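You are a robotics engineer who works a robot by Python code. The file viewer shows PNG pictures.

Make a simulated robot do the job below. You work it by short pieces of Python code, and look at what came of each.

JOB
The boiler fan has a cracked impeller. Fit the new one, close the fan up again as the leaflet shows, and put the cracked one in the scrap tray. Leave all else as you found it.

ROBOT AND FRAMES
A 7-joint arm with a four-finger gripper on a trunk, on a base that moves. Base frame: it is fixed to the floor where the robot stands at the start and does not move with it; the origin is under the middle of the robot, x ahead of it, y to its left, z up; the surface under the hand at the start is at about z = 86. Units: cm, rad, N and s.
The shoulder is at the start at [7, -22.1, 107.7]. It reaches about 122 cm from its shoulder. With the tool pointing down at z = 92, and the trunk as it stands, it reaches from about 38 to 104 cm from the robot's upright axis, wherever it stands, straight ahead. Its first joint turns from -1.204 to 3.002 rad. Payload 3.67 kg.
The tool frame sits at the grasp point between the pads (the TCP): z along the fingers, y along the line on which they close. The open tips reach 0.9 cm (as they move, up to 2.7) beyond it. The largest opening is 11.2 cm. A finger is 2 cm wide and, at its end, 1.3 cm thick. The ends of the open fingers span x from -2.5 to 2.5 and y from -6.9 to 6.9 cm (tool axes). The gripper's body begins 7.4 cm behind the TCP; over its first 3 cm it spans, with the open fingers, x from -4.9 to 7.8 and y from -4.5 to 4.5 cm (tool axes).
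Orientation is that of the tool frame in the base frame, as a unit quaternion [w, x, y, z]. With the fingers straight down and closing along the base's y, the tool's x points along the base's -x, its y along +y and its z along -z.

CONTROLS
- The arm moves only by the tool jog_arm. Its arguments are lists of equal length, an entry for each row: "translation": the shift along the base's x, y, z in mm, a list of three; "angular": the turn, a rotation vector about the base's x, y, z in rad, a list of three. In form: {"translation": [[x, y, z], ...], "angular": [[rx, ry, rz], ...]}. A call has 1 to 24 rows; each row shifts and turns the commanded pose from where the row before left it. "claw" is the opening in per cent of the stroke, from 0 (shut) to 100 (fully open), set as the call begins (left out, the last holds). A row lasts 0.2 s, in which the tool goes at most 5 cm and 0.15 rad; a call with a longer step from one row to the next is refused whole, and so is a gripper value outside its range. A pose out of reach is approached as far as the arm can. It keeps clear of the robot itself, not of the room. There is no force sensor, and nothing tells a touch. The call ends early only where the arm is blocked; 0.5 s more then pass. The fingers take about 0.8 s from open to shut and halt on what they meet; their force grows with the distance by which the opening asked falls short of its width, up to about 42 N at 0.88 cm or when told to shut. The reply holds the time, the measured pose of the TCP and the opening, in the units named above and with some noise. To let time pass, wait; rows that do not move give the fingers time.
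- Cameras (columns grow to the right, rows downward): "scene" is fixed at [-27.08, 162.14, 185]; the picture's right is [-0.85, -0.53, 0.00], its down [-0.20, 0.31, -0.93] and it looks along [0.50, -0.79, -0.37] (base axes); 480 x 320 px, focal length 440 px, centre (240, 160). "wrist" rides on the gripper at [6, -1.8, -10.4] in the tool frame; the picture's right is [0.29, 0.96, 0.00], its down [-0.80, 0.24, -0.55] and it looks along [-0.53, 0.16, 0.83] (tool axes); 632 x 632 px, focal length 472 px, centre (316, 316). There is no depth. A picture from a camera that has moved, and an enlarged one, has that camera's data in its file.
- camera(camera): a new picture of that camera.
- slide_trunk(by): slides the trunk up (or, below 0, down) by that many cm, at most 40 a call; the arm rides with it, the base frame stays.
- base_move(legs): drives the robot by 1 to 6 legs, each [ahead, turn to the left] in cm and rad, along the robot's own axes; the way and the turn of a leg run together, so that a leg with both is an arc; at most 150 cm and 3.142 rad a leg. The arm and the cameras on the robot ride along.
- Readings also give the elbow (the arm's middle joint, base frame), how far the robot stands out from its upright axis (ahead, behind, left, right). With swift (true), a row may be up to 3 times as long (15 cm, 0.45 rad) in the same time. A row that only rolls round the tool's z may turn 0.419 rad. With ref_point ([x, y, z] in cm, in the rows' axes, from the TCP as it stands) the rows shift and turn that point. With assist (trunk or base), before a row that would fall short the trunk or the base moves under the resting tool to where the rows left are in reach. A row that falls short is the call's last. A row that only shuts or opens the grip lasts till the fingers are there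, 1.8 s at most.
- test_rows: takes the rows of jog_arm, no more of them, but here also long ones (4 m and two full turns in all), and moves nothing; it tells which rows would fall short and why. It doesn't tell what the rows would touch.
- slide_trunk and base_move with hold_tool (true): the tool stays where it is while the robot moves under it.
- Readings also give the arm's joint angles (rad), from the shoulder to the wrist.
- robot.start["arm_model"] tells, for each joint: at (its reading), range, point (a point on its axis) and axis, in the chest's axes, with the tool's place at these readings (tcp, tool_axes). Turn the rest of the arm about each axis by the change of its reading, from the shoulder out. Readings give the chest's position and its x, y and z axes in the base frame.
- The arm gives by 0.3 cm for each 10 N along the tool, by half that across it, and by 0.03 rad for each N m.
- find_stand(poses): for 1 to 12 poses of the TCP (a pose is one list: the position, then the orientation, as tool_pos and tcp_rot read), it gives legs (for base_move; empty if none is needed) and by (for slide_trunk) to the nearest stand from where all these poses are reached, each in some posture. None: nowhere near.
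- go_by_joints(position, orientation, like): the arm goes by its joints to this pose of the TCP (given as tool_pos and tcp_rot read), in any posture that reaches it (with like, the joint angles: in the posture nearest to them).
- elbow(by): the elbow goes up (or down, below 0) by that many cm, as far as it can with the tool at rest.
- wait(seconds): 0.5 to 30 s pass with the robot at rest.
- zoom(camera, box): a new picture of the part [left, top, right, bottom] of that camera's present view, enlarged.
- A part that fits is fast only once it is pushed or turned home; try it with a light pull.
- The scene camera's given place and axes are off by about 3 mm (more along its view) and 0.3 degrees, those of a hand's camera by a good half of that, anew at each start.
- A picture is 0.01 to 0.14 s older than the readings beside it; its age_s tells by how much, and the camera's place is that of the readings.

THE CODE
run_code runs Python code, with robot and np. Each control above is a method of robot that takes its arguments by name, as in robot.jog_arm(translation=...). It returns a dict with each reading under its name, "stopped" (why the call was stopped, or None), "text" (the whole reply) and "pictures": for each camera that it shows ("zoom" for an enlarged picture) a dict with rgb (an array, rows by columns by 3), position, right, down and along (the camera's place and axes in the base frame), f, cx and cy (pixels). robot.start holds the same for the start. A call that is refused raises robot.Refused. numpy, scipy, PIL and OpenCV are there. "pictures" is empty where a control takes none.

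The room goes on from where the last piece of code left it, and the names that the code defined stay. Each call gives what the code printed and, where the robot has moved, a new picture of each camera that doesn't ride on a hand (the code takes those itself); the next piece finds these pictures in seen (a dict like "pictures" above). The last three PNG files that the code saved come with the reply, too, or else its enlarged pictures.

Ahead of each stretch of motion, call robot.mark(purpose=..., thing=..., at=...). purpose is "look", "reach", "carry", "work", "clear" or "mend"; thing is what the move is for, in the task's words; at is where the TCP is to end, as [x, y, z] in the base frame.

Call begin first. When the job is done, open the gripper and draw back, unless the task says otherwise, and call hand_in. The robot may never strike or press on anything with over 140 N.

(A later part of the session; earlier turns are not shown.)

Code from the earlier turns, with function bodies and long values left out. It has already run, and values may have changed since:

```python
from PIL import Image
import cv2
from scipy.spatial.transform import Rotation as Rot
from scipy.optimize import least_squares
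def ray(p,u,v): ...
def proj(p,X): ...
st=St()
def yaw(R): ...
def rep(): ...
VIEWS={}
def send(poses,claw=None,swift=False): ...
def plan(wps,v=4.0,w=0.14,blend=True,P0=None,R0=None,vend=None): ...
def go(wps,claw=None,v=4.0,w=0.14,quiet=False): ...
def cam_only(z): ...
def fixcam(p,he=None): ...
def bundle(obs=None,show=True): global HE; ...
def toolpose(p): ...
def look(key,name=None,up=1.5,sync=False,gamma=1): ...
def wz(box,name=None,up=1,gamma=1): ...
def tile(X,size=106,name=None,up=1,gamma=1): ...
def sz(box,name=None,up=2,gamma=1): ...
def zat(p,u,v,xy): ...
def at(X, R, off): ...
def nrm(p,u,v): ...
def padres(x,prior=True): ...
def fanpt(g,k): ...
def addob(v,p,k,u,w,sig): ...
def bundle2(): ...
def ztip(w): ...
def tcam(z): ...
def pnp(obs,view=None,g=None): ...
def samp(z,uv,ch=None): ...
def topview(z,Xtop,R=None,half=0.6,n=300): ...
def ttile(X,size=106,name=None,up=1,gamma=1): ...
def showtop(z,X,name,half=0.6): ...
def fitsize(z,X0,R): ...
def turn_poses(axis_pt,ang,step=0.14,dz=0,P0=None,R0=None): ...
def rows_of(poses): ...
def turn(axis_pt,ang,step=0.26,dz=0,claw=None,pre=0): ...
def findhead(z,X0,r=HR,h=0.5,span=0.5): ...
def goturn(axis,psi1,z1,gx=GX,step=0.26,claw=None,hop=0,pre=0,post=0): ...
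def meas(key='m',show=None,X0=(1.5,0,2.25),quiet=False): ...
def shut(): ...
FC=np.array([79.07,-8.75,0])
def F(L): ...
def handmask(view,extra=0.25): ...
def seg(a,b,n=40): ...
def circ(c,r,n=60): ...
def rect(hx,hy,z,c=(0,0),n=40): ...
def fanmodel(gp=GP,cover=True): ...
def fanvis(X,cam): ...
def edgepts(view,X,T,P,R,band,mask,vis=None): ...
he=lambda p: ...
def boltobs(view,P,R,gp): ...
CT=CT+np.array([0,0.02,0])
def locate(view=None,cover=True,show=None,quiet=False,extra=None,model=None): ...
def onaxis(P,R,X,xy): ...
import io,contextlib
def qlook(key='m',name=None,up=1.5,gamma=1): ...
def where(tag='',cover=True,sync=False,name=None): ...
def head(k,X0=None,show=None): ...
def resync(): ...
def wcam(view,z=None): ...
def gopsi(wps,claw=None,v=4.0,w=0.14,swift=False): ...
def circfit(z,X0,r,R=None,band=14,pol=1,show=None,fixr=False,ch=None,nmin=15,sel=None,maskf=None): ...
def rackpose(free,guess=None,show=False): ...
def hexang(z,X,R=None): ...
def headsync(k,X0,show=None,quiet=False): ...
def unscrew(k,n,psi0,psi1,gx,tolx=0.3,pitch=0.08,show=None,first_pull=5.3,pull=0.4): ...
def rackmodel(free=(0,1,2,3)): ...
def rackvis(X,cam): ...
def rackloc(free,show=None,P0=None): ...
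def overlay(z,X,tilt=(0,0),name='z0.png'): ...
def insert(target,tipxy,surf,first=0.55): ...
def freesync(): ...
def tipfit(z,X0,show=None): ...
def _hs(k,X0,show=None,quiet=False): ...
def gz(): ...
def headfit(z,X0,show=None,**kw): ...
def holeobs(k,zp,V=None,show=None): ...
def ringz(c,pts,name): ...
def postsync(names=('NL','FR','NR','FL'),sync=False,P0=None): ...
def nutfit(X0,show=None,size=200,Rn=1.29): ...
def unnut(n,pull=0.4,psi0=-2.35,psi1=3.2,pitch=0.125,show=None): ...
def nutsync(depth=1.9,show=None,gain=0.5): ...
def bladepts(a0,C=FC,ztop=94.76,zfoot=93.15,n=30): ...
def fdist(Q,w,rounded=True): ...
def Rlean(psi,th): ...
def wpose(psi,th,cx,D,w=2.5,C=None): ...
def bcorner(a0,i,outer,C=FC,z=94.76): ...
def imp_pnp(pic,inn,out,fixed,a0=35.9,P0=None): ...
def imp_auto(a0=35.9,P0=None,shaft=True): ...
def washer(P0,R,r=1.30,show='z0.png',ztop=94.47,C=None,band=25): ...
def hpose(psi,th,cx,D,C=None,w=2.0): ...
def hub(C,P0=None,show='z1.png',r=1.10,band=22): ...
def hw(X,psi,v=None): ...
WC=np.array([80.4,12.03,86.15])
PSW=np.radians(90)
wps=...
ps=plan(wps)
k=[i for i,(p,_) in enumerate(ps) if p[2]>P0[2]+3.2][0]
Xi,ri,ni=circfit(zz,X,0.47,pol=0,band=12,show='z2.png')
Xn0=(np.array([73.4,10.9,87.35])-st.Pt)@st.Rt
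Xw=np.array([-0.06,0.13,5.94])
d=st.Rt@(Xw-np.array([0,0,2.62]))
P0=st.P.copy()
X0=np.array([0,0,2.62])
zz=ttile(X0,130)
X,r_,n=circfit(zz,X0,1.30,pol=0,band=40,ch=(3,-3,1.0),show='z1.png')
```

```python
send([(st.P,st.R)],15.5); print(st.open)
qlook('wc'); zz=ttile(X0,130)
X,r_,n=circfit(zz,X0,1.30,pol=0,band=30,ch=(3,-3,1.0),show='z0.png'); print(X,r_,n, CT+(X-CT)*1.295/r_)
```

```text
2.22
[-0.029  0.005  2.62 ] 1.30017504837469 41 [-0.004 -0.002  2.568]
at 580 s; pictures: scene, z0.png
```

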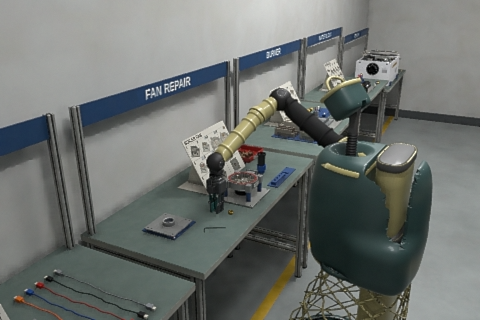

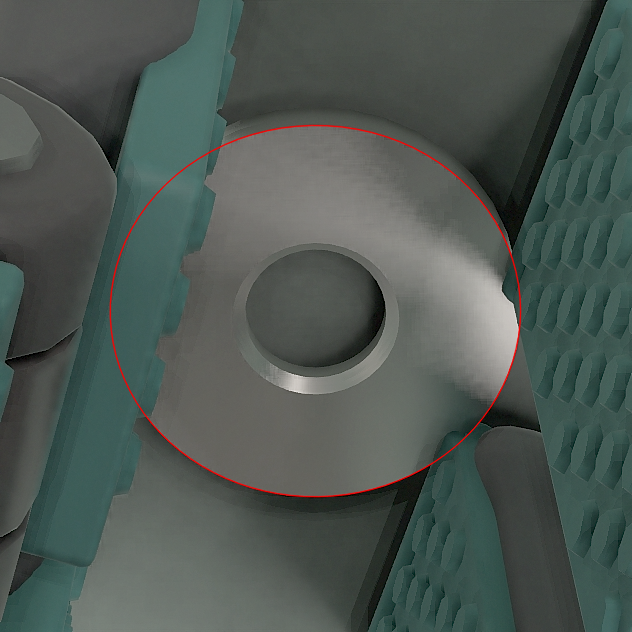

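```python
robot.mark(purpose='carry',thing='washer',at=[79.08,-8.73,97.8])
SH=np.array([79.08,-8.73]); P0=st.P.copy()
ps=plan([(P0+[0,0,2.0],None,1.2),(np.array([80.2,10.5,98.5]),None,3.5),(np.array([79.9,5.0,101.3]),None,3.5),(np.array([SH[0],SH[1]+2.0,101.3]),None,3.5),(np.r_[SH,100.2],None,1.5),(np.r_[SH,99.3],None,0.8)])
send(ps[:3]); qlook(); zz=ttile(X0,130); X,r_,n=circfit(zz,X0,1.30,pol=0,band=20,ch=(3,-3,1.0),show='z0.png'); print(X,r_,n,st.open)
if st.open>2.0 and X is not None and abs(r_-1.3)<0.04:
    send(ps[3:]); rep(); postsync()
    zz=ttile(X0+[0,0,0.3],130,'z1.png',1,0.7); Image.fromarray(st.view['rgb']).resize((948,948),Image.LANCZOS).save('w.png')
```

```text
[-0.029  0.002  2.62 ] 1.2989848094345096 40 2.22
t 584.6 P [79.13 -8.65 99.25] err [ 0.05  0.08 -0.05] rot err [0.003 0.003 0.006] open 2.22 q [ 2.276  0.627  1.026  2.063 -1.1   -1.258 -0.379] stopped None
['NR'] pnp [79.218 -8.856 99.239] sd [0.078 0.014 0.138] off cmd [ 0.138 -0.126 -0.061] res 0.0
at 585 s; pictures: scene, z0.png, z1.png, w.png
```

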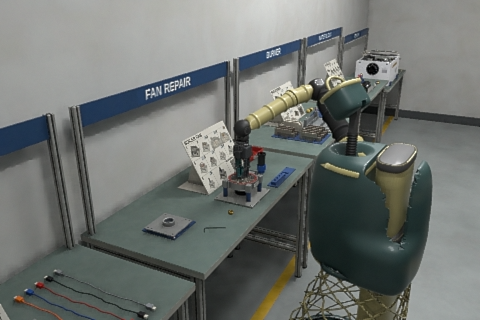

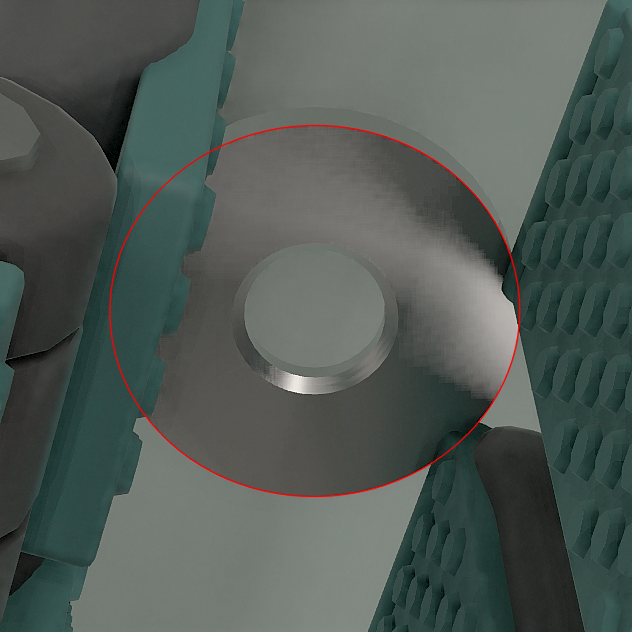

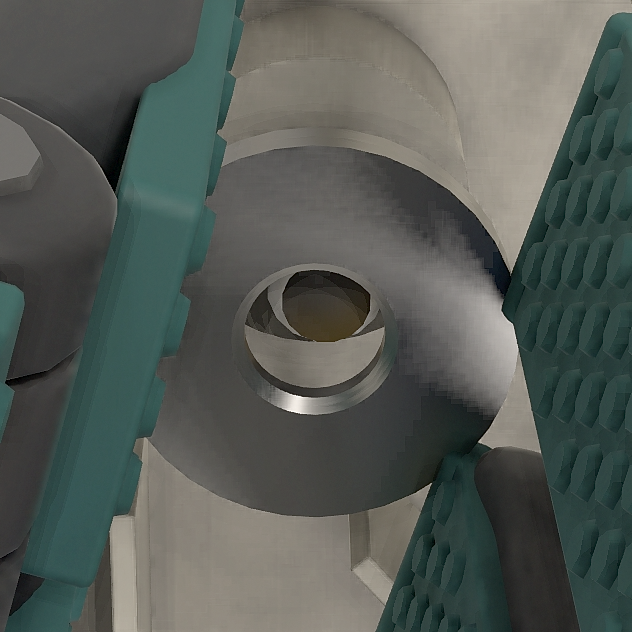

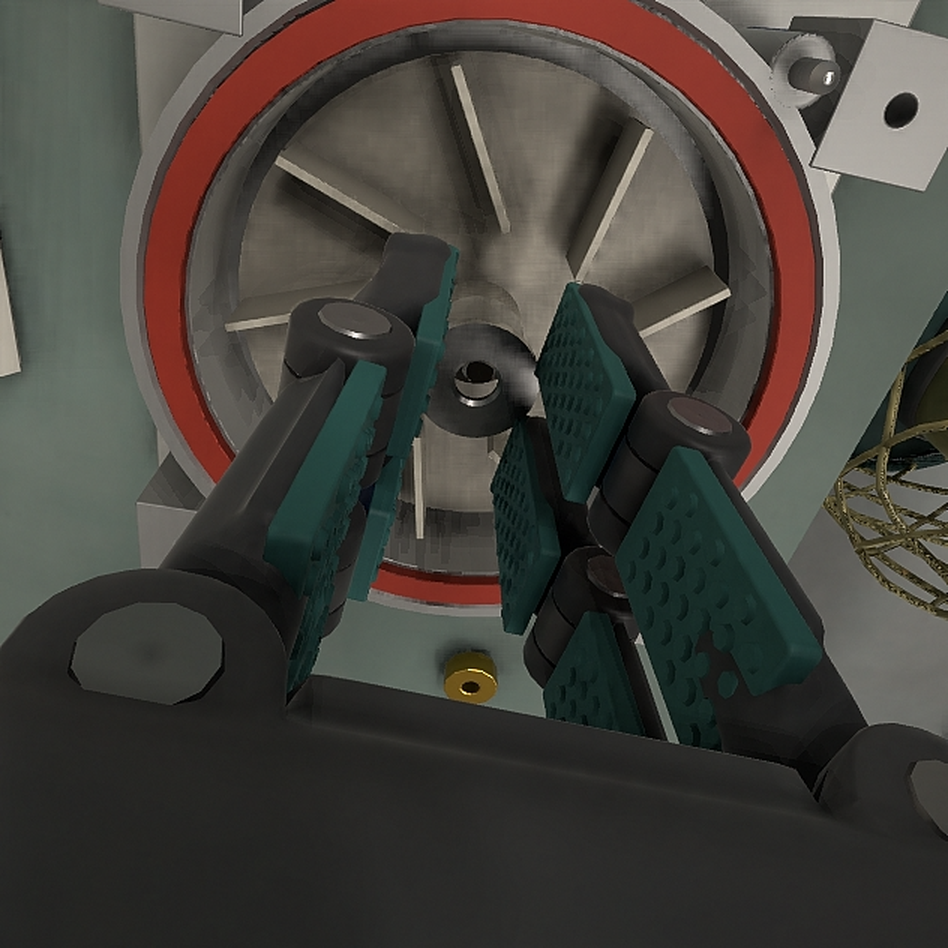

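```python
c=tcam(zz); Pl,Rl=st.Pl,st.Rl
for zt in (95.70,95.75,95.8):
    o,dv=ray(c,321.5,296.5); nz=Rl[2]; X=o+dv*((zt-Pl[2])-o@nz)/(dv@nz); print(zt,X,Pl+Rl@X)
Xs0=(np.r_[SH,95.75]-Pl)@Rl
im=zz['rgb'].copy(); th=np.linspace(0,2*np.pi,60)
for rr in (0.3,0.4):
    cv2.polylines(im,[np.round((proj(c,Xs0+rr*np.c_[np.cos(th),np.sin(th),0*th]@Rl)-.5)*16).astype(np.int32)],True,(255,0,0),1,cv2.LINE_AA,4)
Image.fromarray(im[200:440,200:440]).resize((720,720),Image.LANCZOS).save('z0.png')
# seal's outer edge in this view and in the seated view
def sealfit(V,P,R,r0=6.95,z=95.6,show=None):
    q=dict(V); q['R']=R; X0=(np.r_[FC[:2],z]-P)@R
    X,r_,n=circfit(q,X0,r0,R=R,pol=-1,ch=(1,-1,0),band=10,show=show); return P+R@X,r_,n
print(sealfit(VIEWS['newseat'],VIEWS['newseat']['Pl'],VIEWS['newseat']['Rl'],show='z1.png'))
print(sealfit(st.view,Pl,Rl,show='z2.png'))
```

```text
95.7 [-0.138  0.082  3.539] [79.116 -8.722 95.7  ]
95.75 [-0.115  0.075  3.489] [79.124 -8.744 95.75 ]
95.8 [-0.093  0.068  3.439] [79.131 -8.766 95.8  ]
(array([79.074, -8.738, 95.6  ]), np.float64(7.086951532141007), 54)
(array([79.088, -8.74 , 95.6  ]), np.float64(7.092283411684692), 54)
at 585 s; pictures: z0.png, z1.png, z2.png
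```

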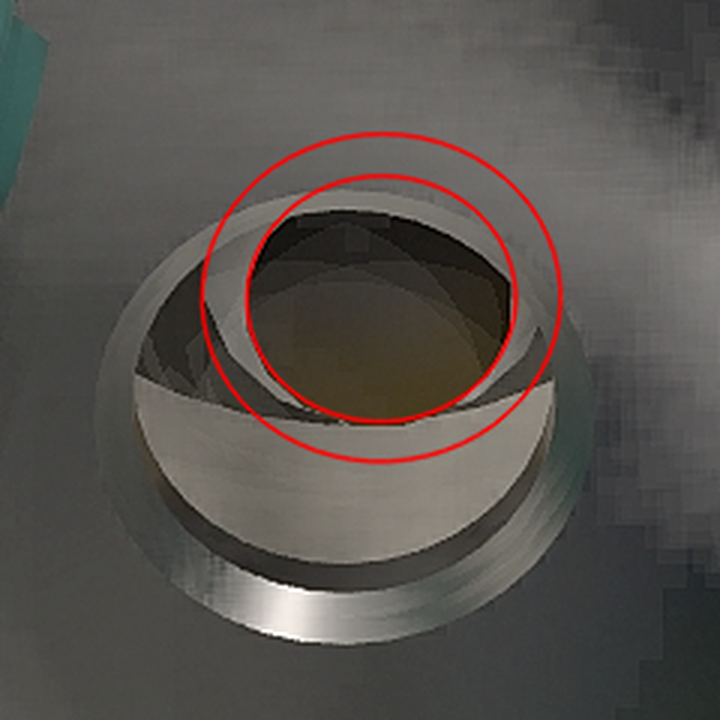

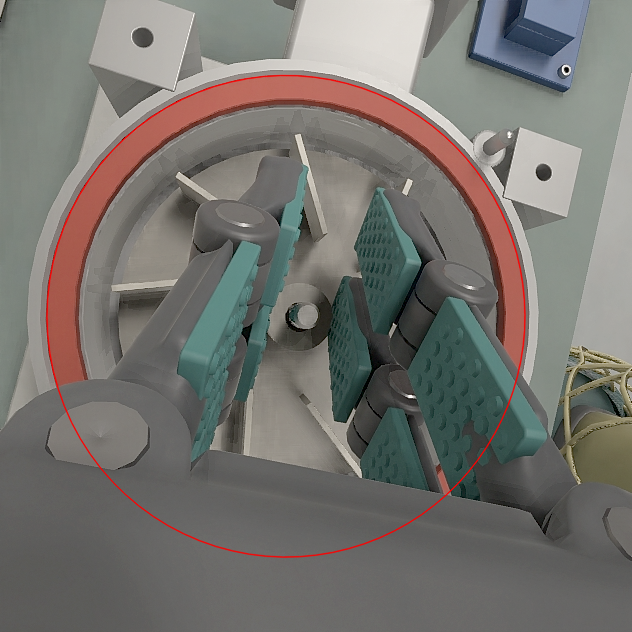

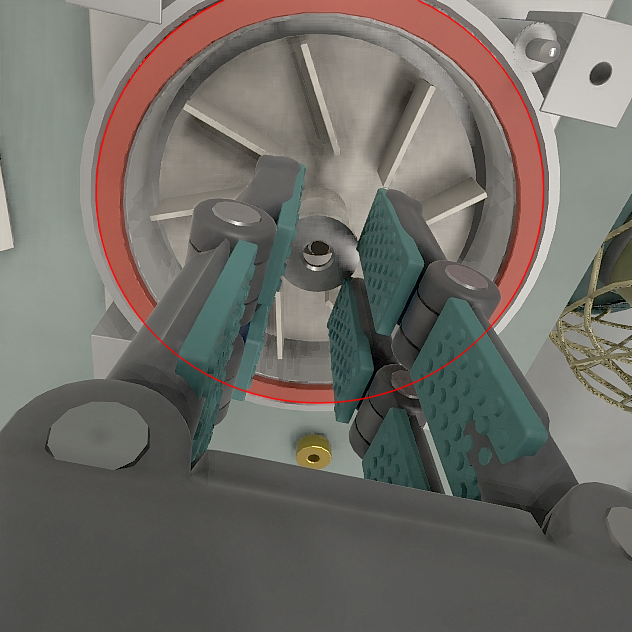

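```python
Xw=np.array([-0.015,0,2.6]); e=np.r_[SH,0]-(Pl+Rl@Xw); e[2]=0; print(e)
P0=st.P.copy(); dz=97.80-Pl[2]
go([(P0+0.8*e+[0,0,-0.2],None,0.3),(P0+0.8*e+[0,0,dz],None,0.3)])
postsync(); zz=ttile(X0,130); X,r_,n=circfit(zz,X0,1.30,pol=0,band=15,show='z0.png'); print(X,r_,n,st.open)
Image.fromarray(st.view['rgb']).resize((948,948),Image.LANCZOS).save('w.png')
```

```text
[-0.124  0.113  0.   ]
t 586.2 P [78.98 -8.65 97.73] err [-0.001 -0.011 -0.131] rot err [0.003 0.003 0.006] open 2.22 q [ 2.265  0.621  1.012  2.073 -1.117 -1.236 -0.367] stopped None
[] Traceback (most recent call last):
  File "code119", line 5, in <module>
    postsync(); zz=ttile(X0,130); X,r_,n=circfit(zz,X0,1.30,pol=0,band=15,show='z0.png'); print(X,r_,n,st.open)
    ~~~~~~~~^^
  File "code77", line 11, in postsync
    print(used,end=' '); P,R=pnp(ob); st.Pl,st.Rl=P,R; V['Pl'],V['Rl']=P,R
                             ~~~^^^^
  File "code25", line 17, in pnp
    print('pnp',P,'sd',sd[:3],'off cmd',P-st.P,'res',np.round(np.abs(s.fun[6:]).max(),1)); return P,R
                                                              ~~~~~~~~~~~~~~~~~~~~~^^
ValueError: zero-size array to reduction operation maximum which has no identity
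at 586 s; pictures: scene
```

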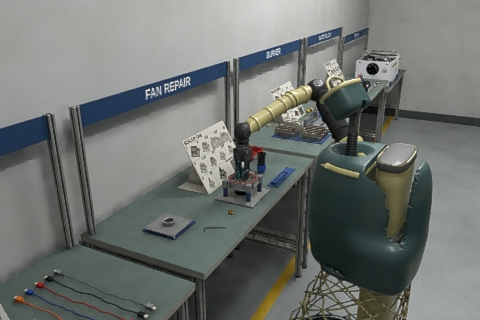

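```python
def sealsync(show=None,look_=True):
    V=qlook() if look_ else st.view; R=V['R']; P=0.5*(V['P']+st.Pm); C=np.array([79.076,-8.739,95.6]); X=(C-P)@R
    for _ in range(2):
        X,r_,n=circfit(V,X,7.09,R=R,pol=-1,ch=(1,-1,0),band=10,show=show); X=CT+(X-CT)*7.089/r_
    st.Pl,st.Rl=C-R@X,R; print('seal pose',st.Pl,'off cmd',st.Pl-st.P,'n',n); return st.Pl,R
sealsync()
zz=ttile(X0,130); X,r_,n=circfit(zz,X0,1.30,pol=0,band=15,show='z0.png'); print(X,r_,n,st.open)
Image.fromarray(st.view['rgb']).resize((948,948),Image.LANCZOS).save('w.png')
```

```text
seal pose [79.048 -8.743 97.822] off cmd [ 0.067 -0.104 -0.039] n 54
[-0.029  0.     2.62 ] 1.299297617568052 48 2.22
at 586 s; pictures: z0.png, w.png
```

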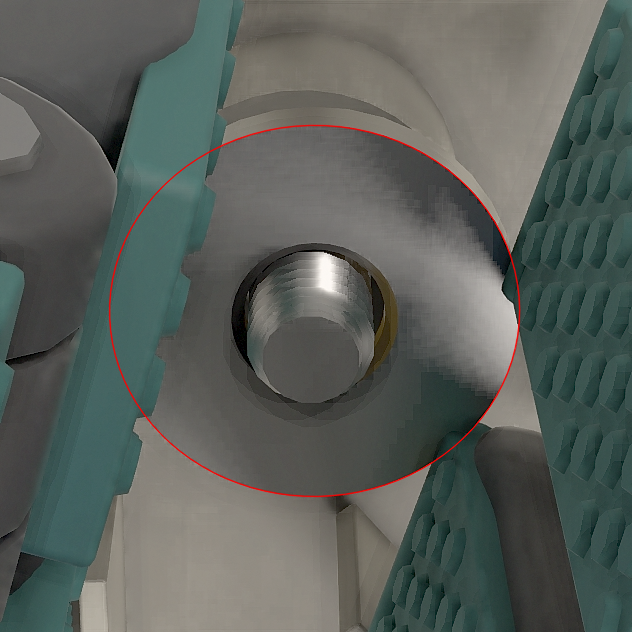

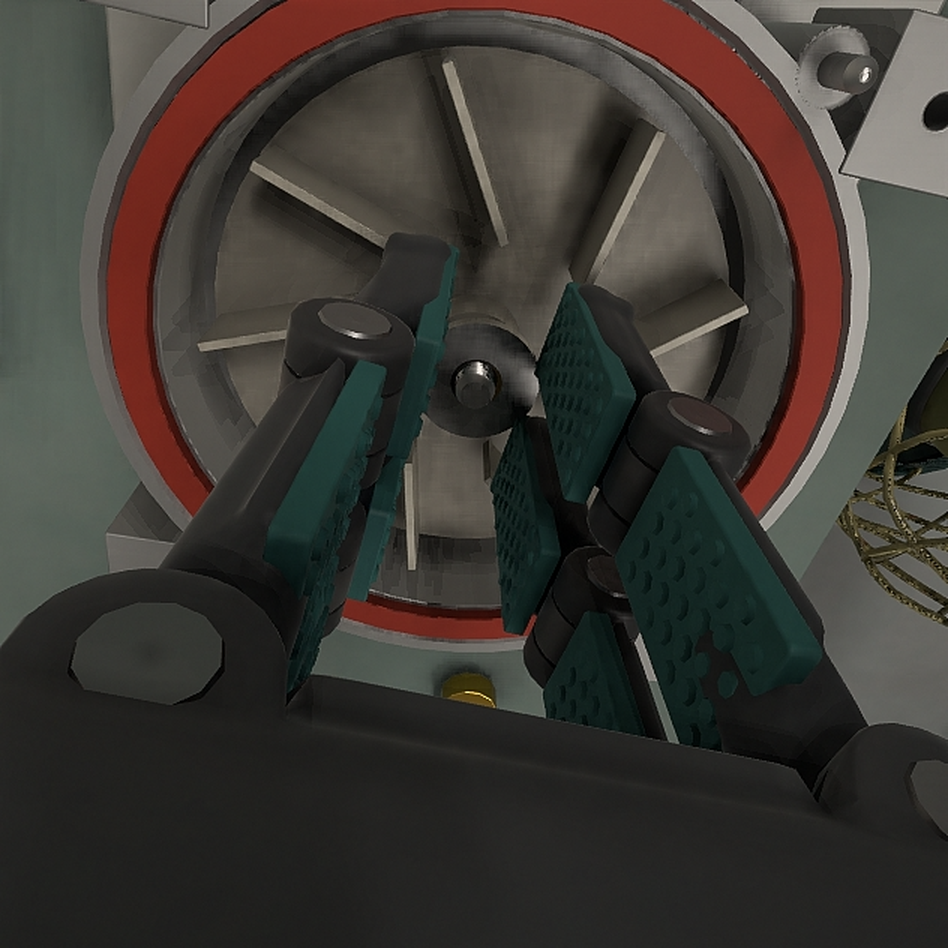

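```python
robot.mark(purpose='clear',thing='washer',at=[79.05,-8.7,101.0])
send([(st.P,st.R)],34); print(st.open)
Pl,Rl=sealsync()
Xe=(np.r_[SH,94.47]-Pl)@Rl; zz=ttile(Xe,130); X,r_,n=circfit(zz,Xe,1.30,pol=0,band=20,ch=(-1,0,1.2),show='z0.png'); Xs=CT+(X-CT)*1.295/r_
print(X,r_,n,'world',Pl+Rl@X,'by size',Pl+Rl@Xs)
V=VIEWS['wa']; o,dv=ray(V,773/1.5,379/1.5); print('nut',o+dv*(87.38-o[2])/dv[2])
```

```text
3.8
seal pose [79.017 -8.689 97.767] off cmd [ 0.037 -0.049 -0.094] n 52
[-0.012 -0.032  3.297] 1.3004975871944917 83 world [79.037 -8.682 94.47 ] by size [79.045 -8.709 94.528]
nut [73.479 10.801 87.38 ]
at 587 s; pictures: scene, z0.png
```

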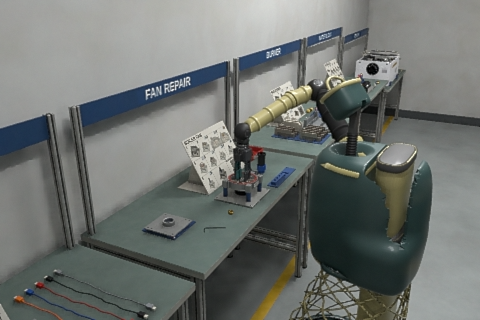

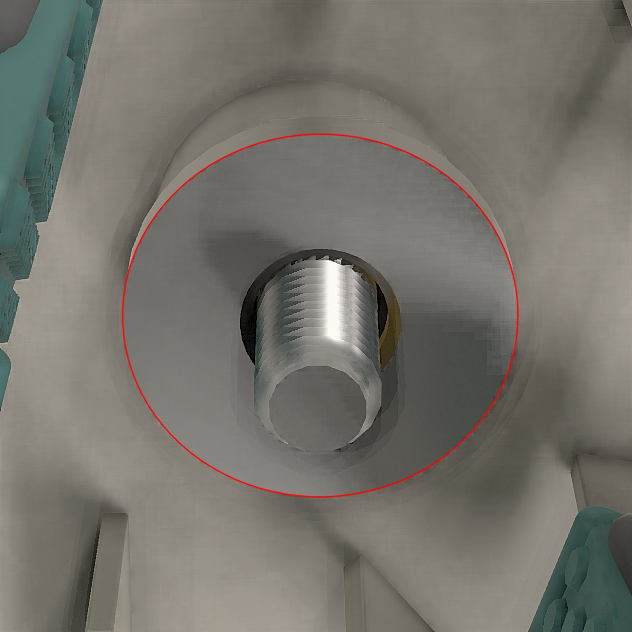

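```python
NC=np.array([73.47,10.82,87.38]); P0=st.P.copy()
robot.mark(purpose='reach',thing='thumb nut',at=[73.47,10.82,89.4])
gopsi([(P0+[0,0,3.3],PSW,2.0),(np.array([77.5,-3,101.6]),1.8,3.5),(np.array([74.5,7.5,100.0]),2.2,3.5),(np.r_[NC[:2],95.5],2.4,3.0),(np.r_[NC[:2],92.0],2.4,2.0)],claw=36); rep()
look('na','w.png',1.5)
Xn0=(NC-st.Pt)@st.Rt; print(Xn0); print(nutfit(Xn0,'z0.png',size=180))
```

```text
t 589.7 P [73.45 10.99 92.06] err [-0.02  0.17  0.06] rot err [-0.005 -0.002  0.007] open 4.01 q [ 2.091  0.278  1.182  2.021 -1.192 -1.173 -0.845] stopped None
true [73.532 10.998 91.926] off cmd [ 0.062  0.178 -0.074] [-3.5 -2.6  5.6] mrad
[0.054 0.169 4.546]
(array([-0.212,  0.145,  4.749]), np.float64(22.4), 191, 204)
at 590 s; pictures: scene, w.png, z0.png
```

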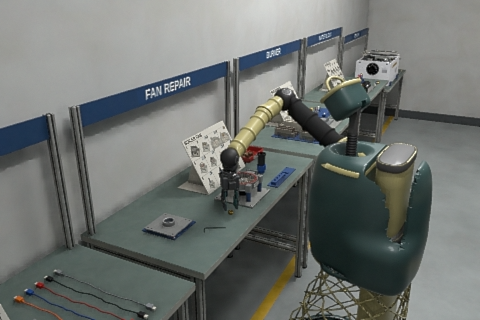

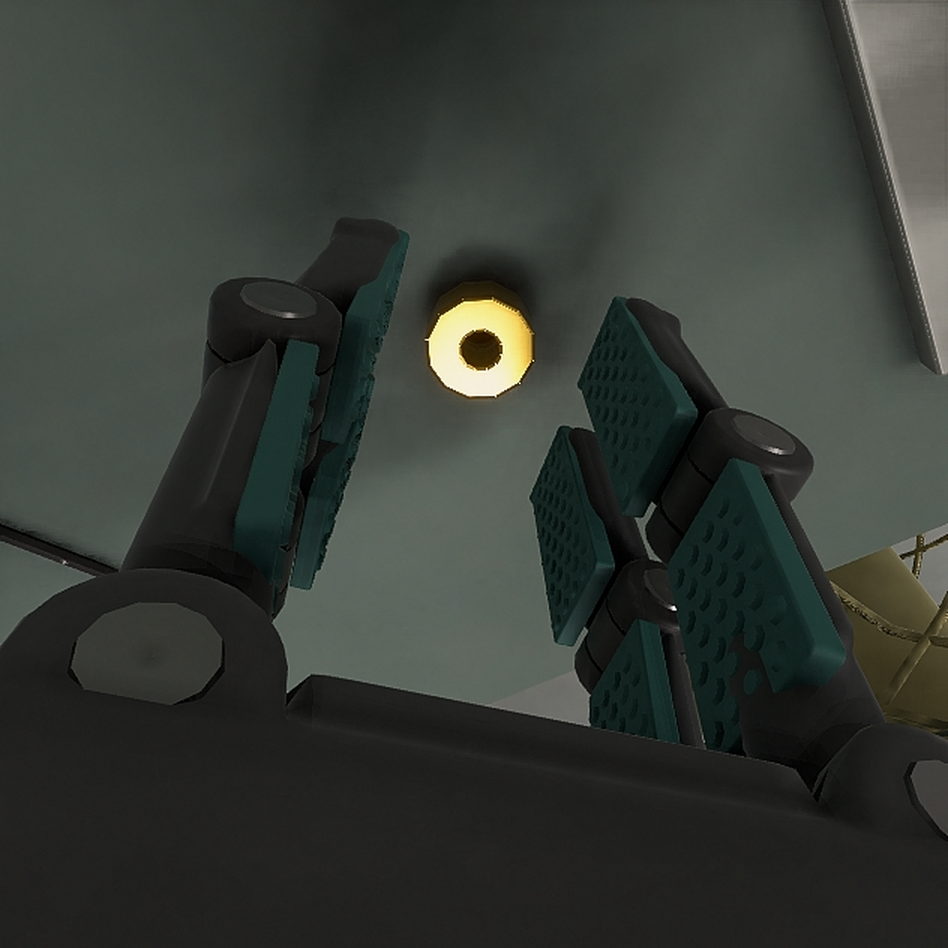

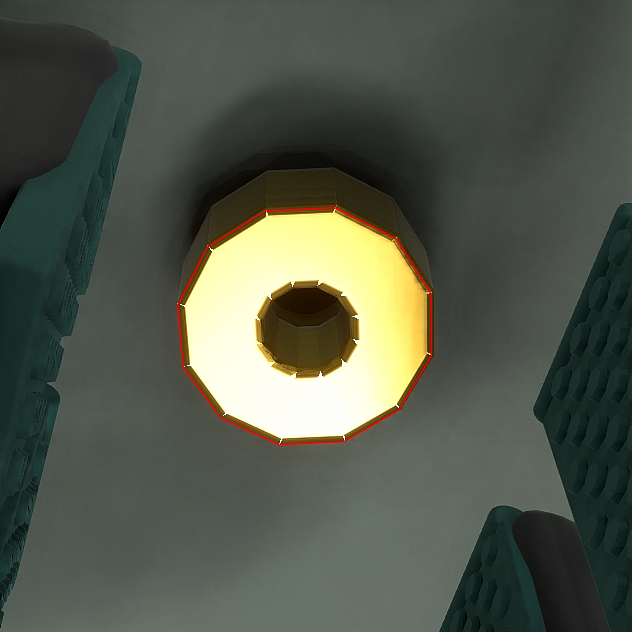

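```python
Xn=np.array([-0.15,0.13,4.6]); d=st.Rt@(Xn-[0,0,1.95]); print(d); P0=st.P.copy()
go([(P0+[d[0]*.8,d[1]*.8,-1.5],None,1.2),(P0+d*[.8,.8,1],None,0.6)],claw=33)
qlook(); Xa=nutfit(np.array([0,0,1.95]),'z0.png'); print(Xa,st.Pt)
if abs(Xa[0][0])<0.3 and abs(Xa[0][1])<0.3:
    shut(); print(st.open); qlook(); print(nutfit(np.array([0,0,1.95]),'z1.png'))
```

```text
[-0.192 -0.005 -2.651]
t 591.0 P [73.3  10.85 89.39] err [-0.017  0.034  0.041] rot err [-0.005 -0.002  0.007] open 3.73 q [ 2.065  0.269  1.159  2.033 -1.232 -1.145 -0.822] stopped None
(array([-0.203, -0.073,  2.223]), np.float64(22.6), 201, 207) [73.437 11.003 89.267]
2.35
(array([-0.987,  0.199,  3.477]), np.float64(23.4), 106, 190)
at 592 s; pictures: scene, z0.png, z1.png
```

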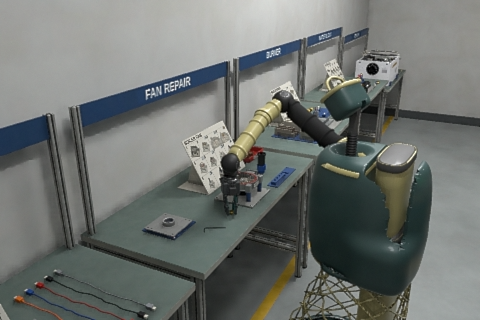

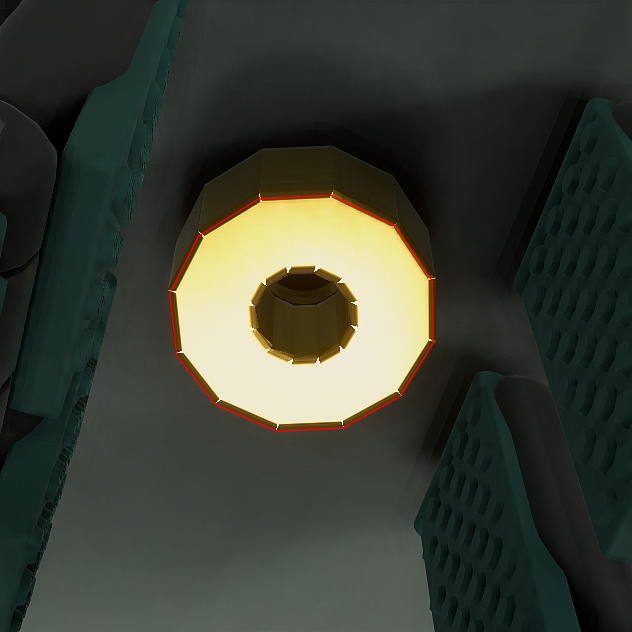

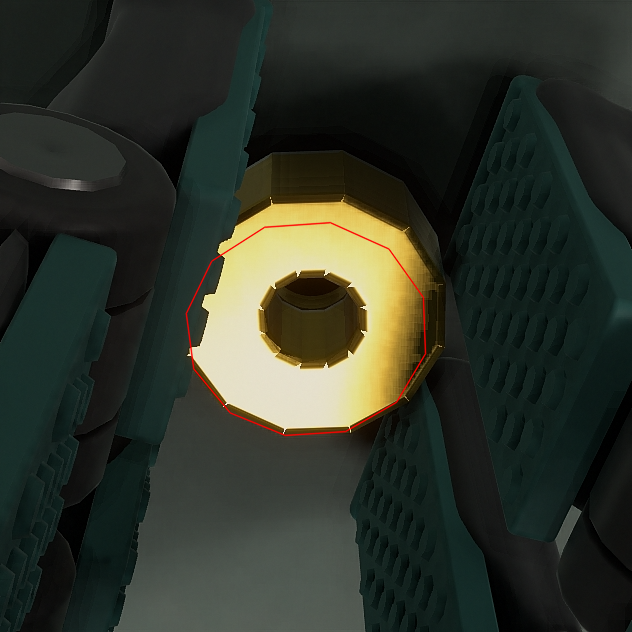

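```python
robot.mark(purpose='carry',thing='thumb nut',at=[79.08,-8.73,98.45])
P0=st.P.copy()
gopsi([(P0+[0,0,2.5],2.4,1.5),(np.array([73.8,9.5,98.5]),2.55,3.5),(np.array([75.2,4.0,101.9]),2.8,3.5),(np.array([78.4,-6.5,101.9]),3.15,3.5),(np.r_[SH,100.9],3.2,1.5),(np.r_[SH,99.85],3.2,0.8)]); rep()
Pl,Rl=sealsync('z0.png')
zz=ttile([0,0,2.6],180,'z1.png',1.5,0.7)
```

```text
t 594.9 P [79.03 -8.73 99.81] err [-0.05  0.   -0.04] rot err [-0.004  0.002 -0.004] open 2.35 q [ 2.084  0.698  1.271  2.063 -1.208 -1.435 -1.92 ] stopped None
seal pose [79.128 -8.818 99.789] off cmd [ 0.048 -0.088 -0.061] n 51
at 595 s; pictures: scene, z0.png, z1.png
```

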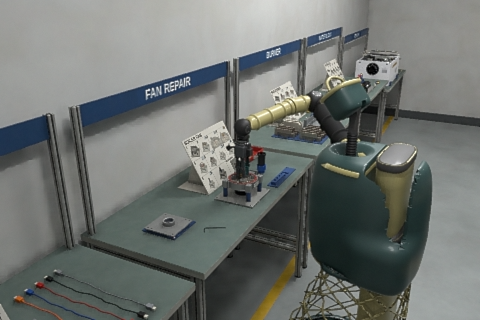

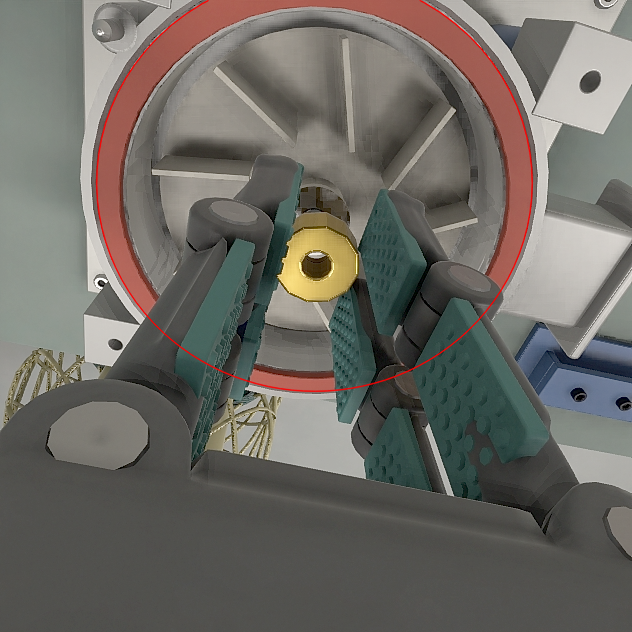

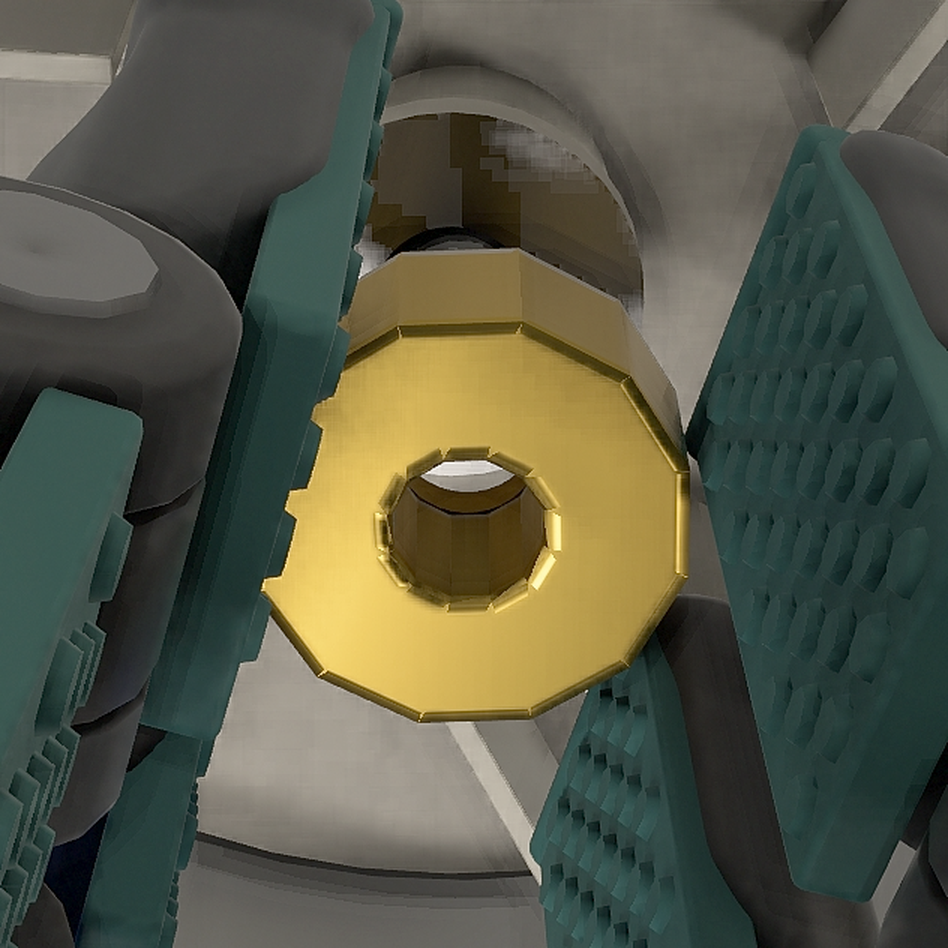

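```python
c=tcam(zz)
for zt in (1.85,1.95,2.05,2.15):
    o,dv=ray(c,468/1.5,528/1.5); X=o+dv*(zt-o[2])/dv[2]; print(X,Pl+Rl@X)
print(nutfit(np.array([0,0,1.95]),'z0.png'))
```

```text
[ 0.795 -1.147  1.85 ] [79.859 -7.636 97.935]
[ 0.751 -1.141  1.95 ] [79.816 -7.645 97.835]
[ 0.708 -1.135  2.05 ] [79.773 -7.653 97.735]
[ 0.664 -1.129  2.15 ] [79.73  -7.662 97.635]
(array([-0.238,  0.036,  2.304]), np.float64(5.8), 109, 169)
at 595 s; pictures: z0.png
```

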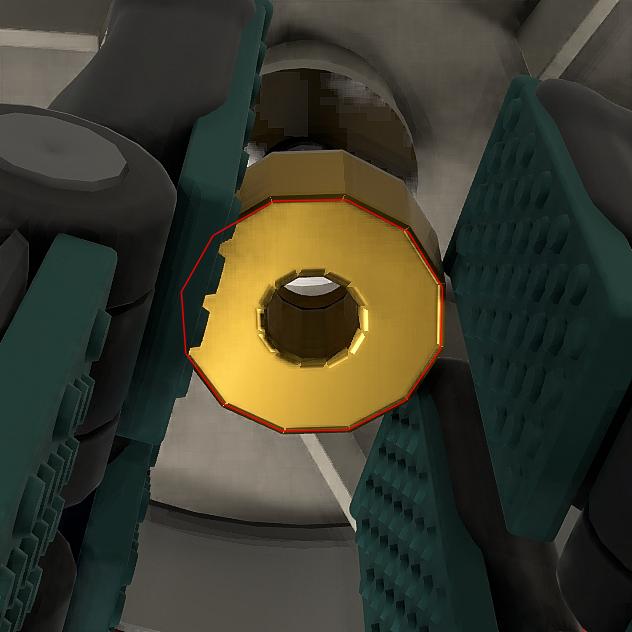

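```python
print(c['cx'],c['f'],zz['rgb'].shape)
pts=np.array([(262,590),(320,676),(419,722),(530,718),(628,665),(688,575),(689,472),(628,377),(521,322),(398,324)],float)
def res(x):
    th=x[3]+np.arange(10)*np.pi/6*x[4]/abs(x[4]); return (proj(c,x[:3]+RN*np.c_[np.cos(th),np.sin(th),0*th]@Rl)-pts).ravel()
for RN in (1.29,1.30):
    s=min((least_squares(res,[0,0,2,a,sg]) for a in np.linspace(0,6,7) for sg in (1,-1)),key=lambda s:s.cost); print(RN,s.x,np.abs(s.fun).max(),Pl+Rl@s.x[:3])
for zt in (1.85,1.95,2.05,2.15):
    o,dv=ray(c,468,528); X=o+dv*(zt-o[2])/dv[2]; print(X,Pl+Rl@X)
```

```text
464.54999999999995 2484.6000000000004 (948, 948, 3)
1.29 [-0.091 -0.005  2.043  2.215  1.   ] 7.387510281564545 [79.036 -8.824 97.746]
1.3 [-0.14   0.01   2.141  2.215  1.   ] 7.3875096743822155 [78.989 -8.842 97.648]
[ 0.025 -0.043  1.85 ] [79.15  -8.779 97.939]
[-0.025 -0.029  1.95 ] [79.101 -8.797 97.839]
[-0.074 -0.014  2.05 ] [79.052 -8.815 97.739]
[-0.124  0.001  2.15 ] [79.003 -8.833 97.639]
at 595 s; pictures: none, as the robot has not moved
```

```python
XN=np.array([-0.06,-0.015,2.0]); e=np.r_[79.085,-8.735,0]-(Pl+Rl@XN); e[2]=0; P0=st.P.copy(); dz=98.40-Pl[2]; print(e,dz)
go([(P0+0.8*e+[0,0,-0.2],None,0.3),(P0+0.8*e+[0,0,dz],None,0.3)])
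Pl,Rl=sealsync(); zz=ttile([0,0,2.6],180,'z1.png',1.5,0.7); print(st.r['chest axes'])
```

```text
[0.018 0.077 0.   ] -1.3888497247570655
t 596.2 P [79.22 -8.71 98.63] err [ 0.125 -0.042  0.169] rot err [-0.004 -0.002  0.004] open 2.35 q [ 2.061  0.698  1.272  2.068 -1.232 -1.428 -1.92 ] stopped None
seal pose [79.165 -8.734 98.534] off cmd [ 0.07  -0.065  0.073] n 53
[[1.0, -0.0069, 0.0001], [0.0069, 1.0, 0.0003], [-0.0001, -0.0003, 1.0]]
at 596 s; pictures: scene, z1.png
```

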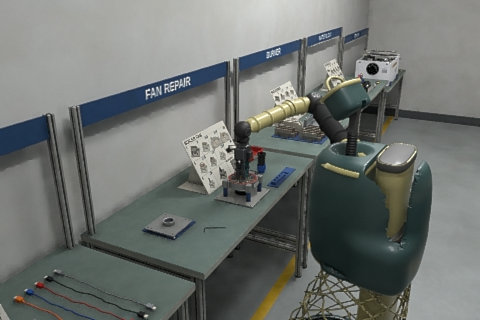

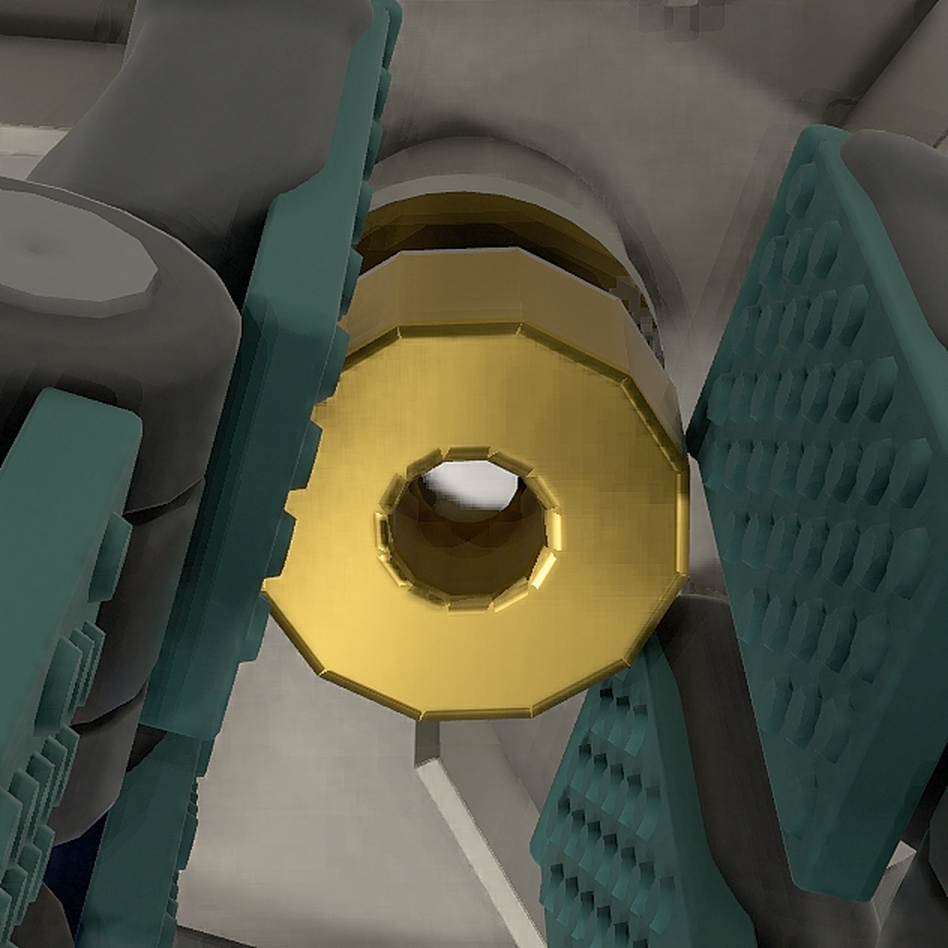

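```python
robot.mark(purpose='work',thing='thumb nut',at=[79.08,-8.73,97.95])
def nutang():
    # the nut's corner angle in the tool frame, from the bright bevel marks and edges
    X,a,n,m=nutfit(np.array([0,0,2.0])); return X,a,round((a-np.degrees(yaw(st.Rt)))%30,1),n,m
def nstate(tag):
    with contextlib.redirect_stdout(io.StringIO()): Pl,Rl=sealsync()
    X,a,at_,n,m=nutang(); dr=Rot.from_matrix(st.Rt@st.R.T).as_rotvec()*1000
    print(f'{tag:6s} t',st.t,'TCP',Pl,'off',Pl-st.P,'rot',np.round(dr),'open',st.open,'nut',X,'ang w/t',a,at_,n,m,'top',round(Pl[2]-X[2],2))
    return Pl,X
nstate('start')
AXC=np.array([79.085,-8.735])-np.array([0.05,-0.06]); st.turned=0
r=goturn(AXC,-2.35,st.P[2]-0.11,gx=-0.04,step=0.3); st.turned+=5.55
nstate('end'); zz=ttile([0,0,2.6],180,'z1.png',1.5,0.7)
```

```text
start  t 596.2 TCP [79.166 -8.732 98.533] off [ 0.072 -0.064  0.072] rot [-4. -2.  4.] open 2.35 nut [-0.291  0.054  2.405] ang w/t 6.4 2.8 118 175 top 96.13
end    t 600.6 TCP [79.147 -8.687 98.399] off [ 0.084 -0.041  0.048] rot [ 4. -1. -5.] open 2.35 nut [-0.75   0.144  3.074] ang w/t 21.3 6.2 76 222 top 95.33
at 601 s; pictures: scene, z1.png
```

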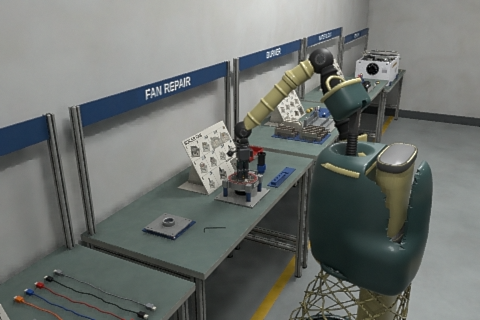

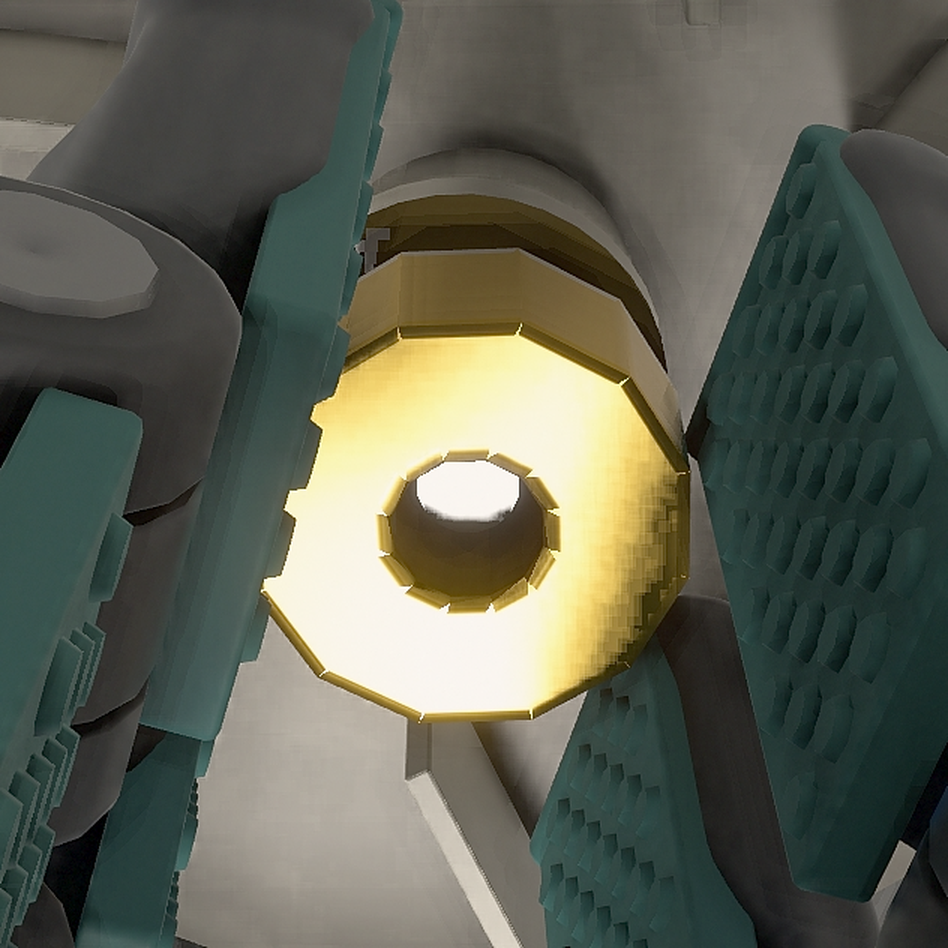

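```python
st.ntop=96.40
def qseal():
    with contextlib.redirect_stdout(io.StringIO()): return sealsync()
def nuthole(Pl,Rl,show=None):
    X0=(np.r_[79.085,-8.735,st.ntop]-Pl)@Rl; z=ttile([0,0,2.3],180); 
    X,r_,n=circfit(z,X0,0.47,pol=0,band=10,show=show)
    if X is None: return None,z
    # height at which the ray through the hole's centre meets the shaft's axis
    o=Pl+Rl@CT; d=Rl@(X-CT); s=((np.array([79.085,-8.735])-o[:2])@d[:2])/(d[:2]@d[:2]); return (o+s*d),z
def nutwind():
    Pl,Rl=qseal(); off=Pl-st.P
    zt=max(97.97,st.ntop+2.0)
    goturn(AXC,3.2,zt+0.03,gx=0,step=0.36,claw=31,pre=2)
    Pl,Rl=qseal(); H,z=nuthole(Pl,Rl); print('  open  TCP',Pl,'off',Pl-st.P,'hole',H,'model',round(st.ntop,2)); return Pl,Rl,z
def nutturn(psi1=-2.35,step=0.3):
    d=0.125*(st.psi-psi1)/2/np.pi; st.turned+=st.psi-psi1
    r=goturn(AXC,psi1,st.P[2]-d,gx=0,step=step); st.ntop-=d
    Pl,Rl=qseal(); H,z=nuthole(Pl,Rl); dr=Rot.from_matrix(st.Rt@st.R.T).as_rotvec()*1000
    print('  end   TCP',Pl,'off',Pl-st.P,'rot',np.round(dr),'open',st.open,'hole',H,'model',round(st.ntop,2),'turns',round(st.turned/2/np.pi,2),'t',st.t,r['stopped']); return Pl,Rl,z
def crop(z): return (255*(z['rgb'][130:480,140:490]/255.)**0.7).astype(np.uint8)
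ims=[]
for i in range(3):
    Pl,Rl,z=nutwind()
    if np.linalg.norm(Pl[:2]-[79.085,-8.735])>0.3: print('off'); break
    shut(); Pl,Rl=qseal(); H,z=nuthole(Pl,Rl); print('  grip  TCP',Pl,'open',st.open,'hole',H); a=crop(z)
    Pl,Rl,z=nutturn(); ims.append(np.vstack([a,crop(z)]))
    if st.r['stopped']: break
Image.fromarray(np.hstack(ims)).save('z0.png')
```

```text
open  TCP [79.17  -8.737 98.242] off [ 0.135 -0.062 -0.188] hole [79.08  -8.721 96.465] model 96.4
  grip  TCP [79.113 -8.74  98.184] open 2.31 hole [79.081 -8.723 96.454]
  end   TCP [79.097 -8.722 98.061] off [ 0.062 -0.047 -0.258] rot [ 3. -2. -4.] open 2.26 hole [79.088 -8.737 96.339] model 96.29 turns 1.77 t 610.0 None
  open  TCP [79.173 -8.747 98.138] off [ 0.138 -0.072 -0.182] hole [79.077 -8.714 96.347] model 96.29
  grip  TCP [79.136 -8.732 98.081] open 2.39 hole [79.081 -8.724 96.365]
  end   TCP [79.104 -8.716 97.96 ] off [ 0.069 -0.041 -0.25 ] rot [  4.  -3. -11.] open 2.39 hole [79.086 -8.736 96.234] model 96.18 turns 2.65 t 619.4 None
  open  TCP [79.193 -8.74  97.851] off [ 0.158 -0.065 -0.358] hole [79.081 -8.722 96.234] model 96.18
  grip  TCP [79.121 -8.743 97.805] open 2.33 hole [79.083 -8.729 96.233]
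  end   TCP [79.095 -8.733 97.69 ] off [ 0.06  -0.058 -0.409] rot [  3.  -2. -14.] open 2.29 hole [79.088 -8.737 96.17 ] model 96.07 turns 3.53 t 628.8 None
at 629 s; pictures: scene, z0.png
```

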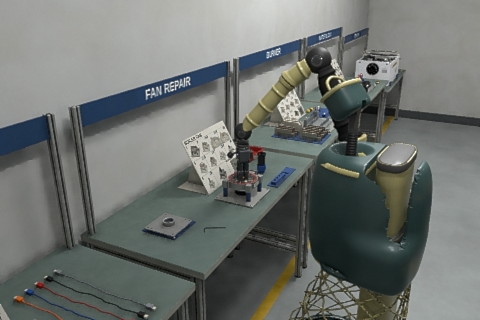

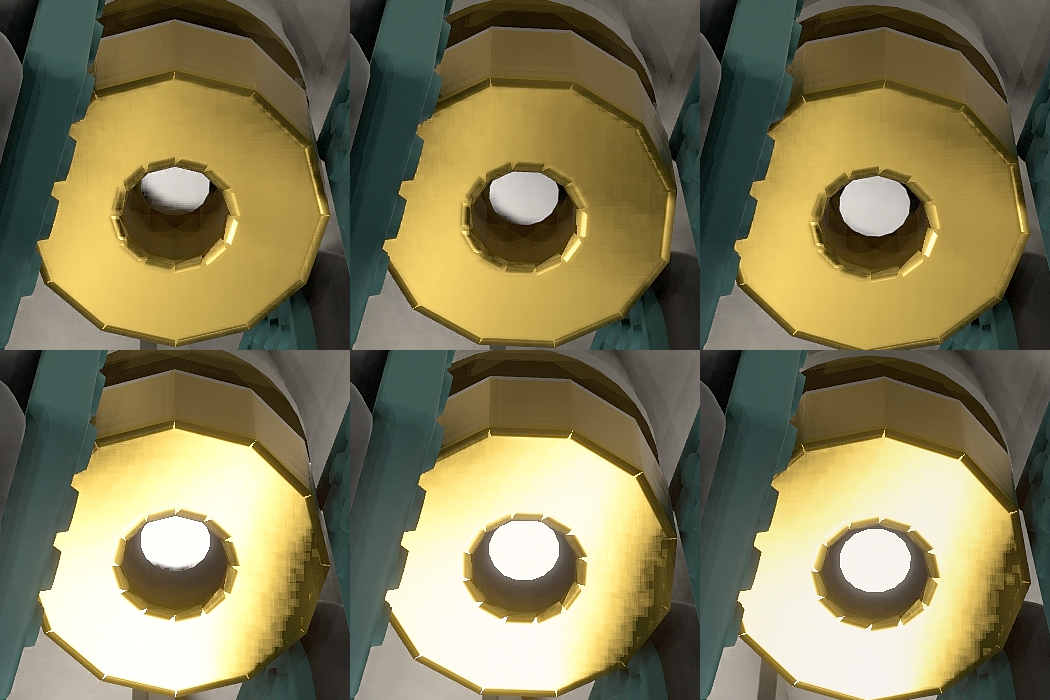

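```python
print(st.Pm,st.Pt,st.Pl,st.P)
def nutwind(psi0=3.2):
    Pl,Rl=qseal(); off=Pl-st.P
    zt=max(98.0,st.ntop+2.0)
    goturn(AXC,psi0,zt-off[2],gx=0,step=0.36,claw=31,pre=2)
    Pl,Rl=qseal(); H,z=nuthole(Pl,Rl); print('  open  TCP',Pl,'off',Pl-st.P,'read',st.Pm,'hole',H,'model',round(st.ntop,2)); return Pl,Rl,z
Pl,Rl,z=nutwind()
shut(); Pl,Rl=qseal(); H,z=nuthole(Pl,Rl); print('  grip  TCP',Pl,'open',st.open,'hole',H,np.round(Rot.from_matrix(st.Rt@st.R.T).as_rotvec()*1000)); ims=[crop(z)]
Pl,Rl,z=nutturn(-0.7,0.26); ims.append(crop(z))
Image.fromarray(np.hstack(ims)).save('z0.png')
```

```text
[79.14 -8.61 97.66] [79.013 -8.728 97.715] [79.095 -8.733 97.69 ] [79.035 -8.675 98.099]
  open  TCP [79.168 -8.697 97.963] off [ 0.133 -0.022 -0.515] read [79.01 -8.63 97.92] hole [79.083 -8.729 96.179] model 96.07
  grip  TCP [79.159 -8.72  97.945] open 2.36 hole [79.08  -8.722 96.166] [-1. -2. -7.]
  end   TCP [79.072 -8.71  97.842] off [ 0.037 -0.035 -0.558] rot [-2.  1. -1.] open 2.33 hole [79.083 -8.74  95.994] model 95.99 turns 4.15 t 637.3 None
at 637 s; pictures: scene, z0.png
```

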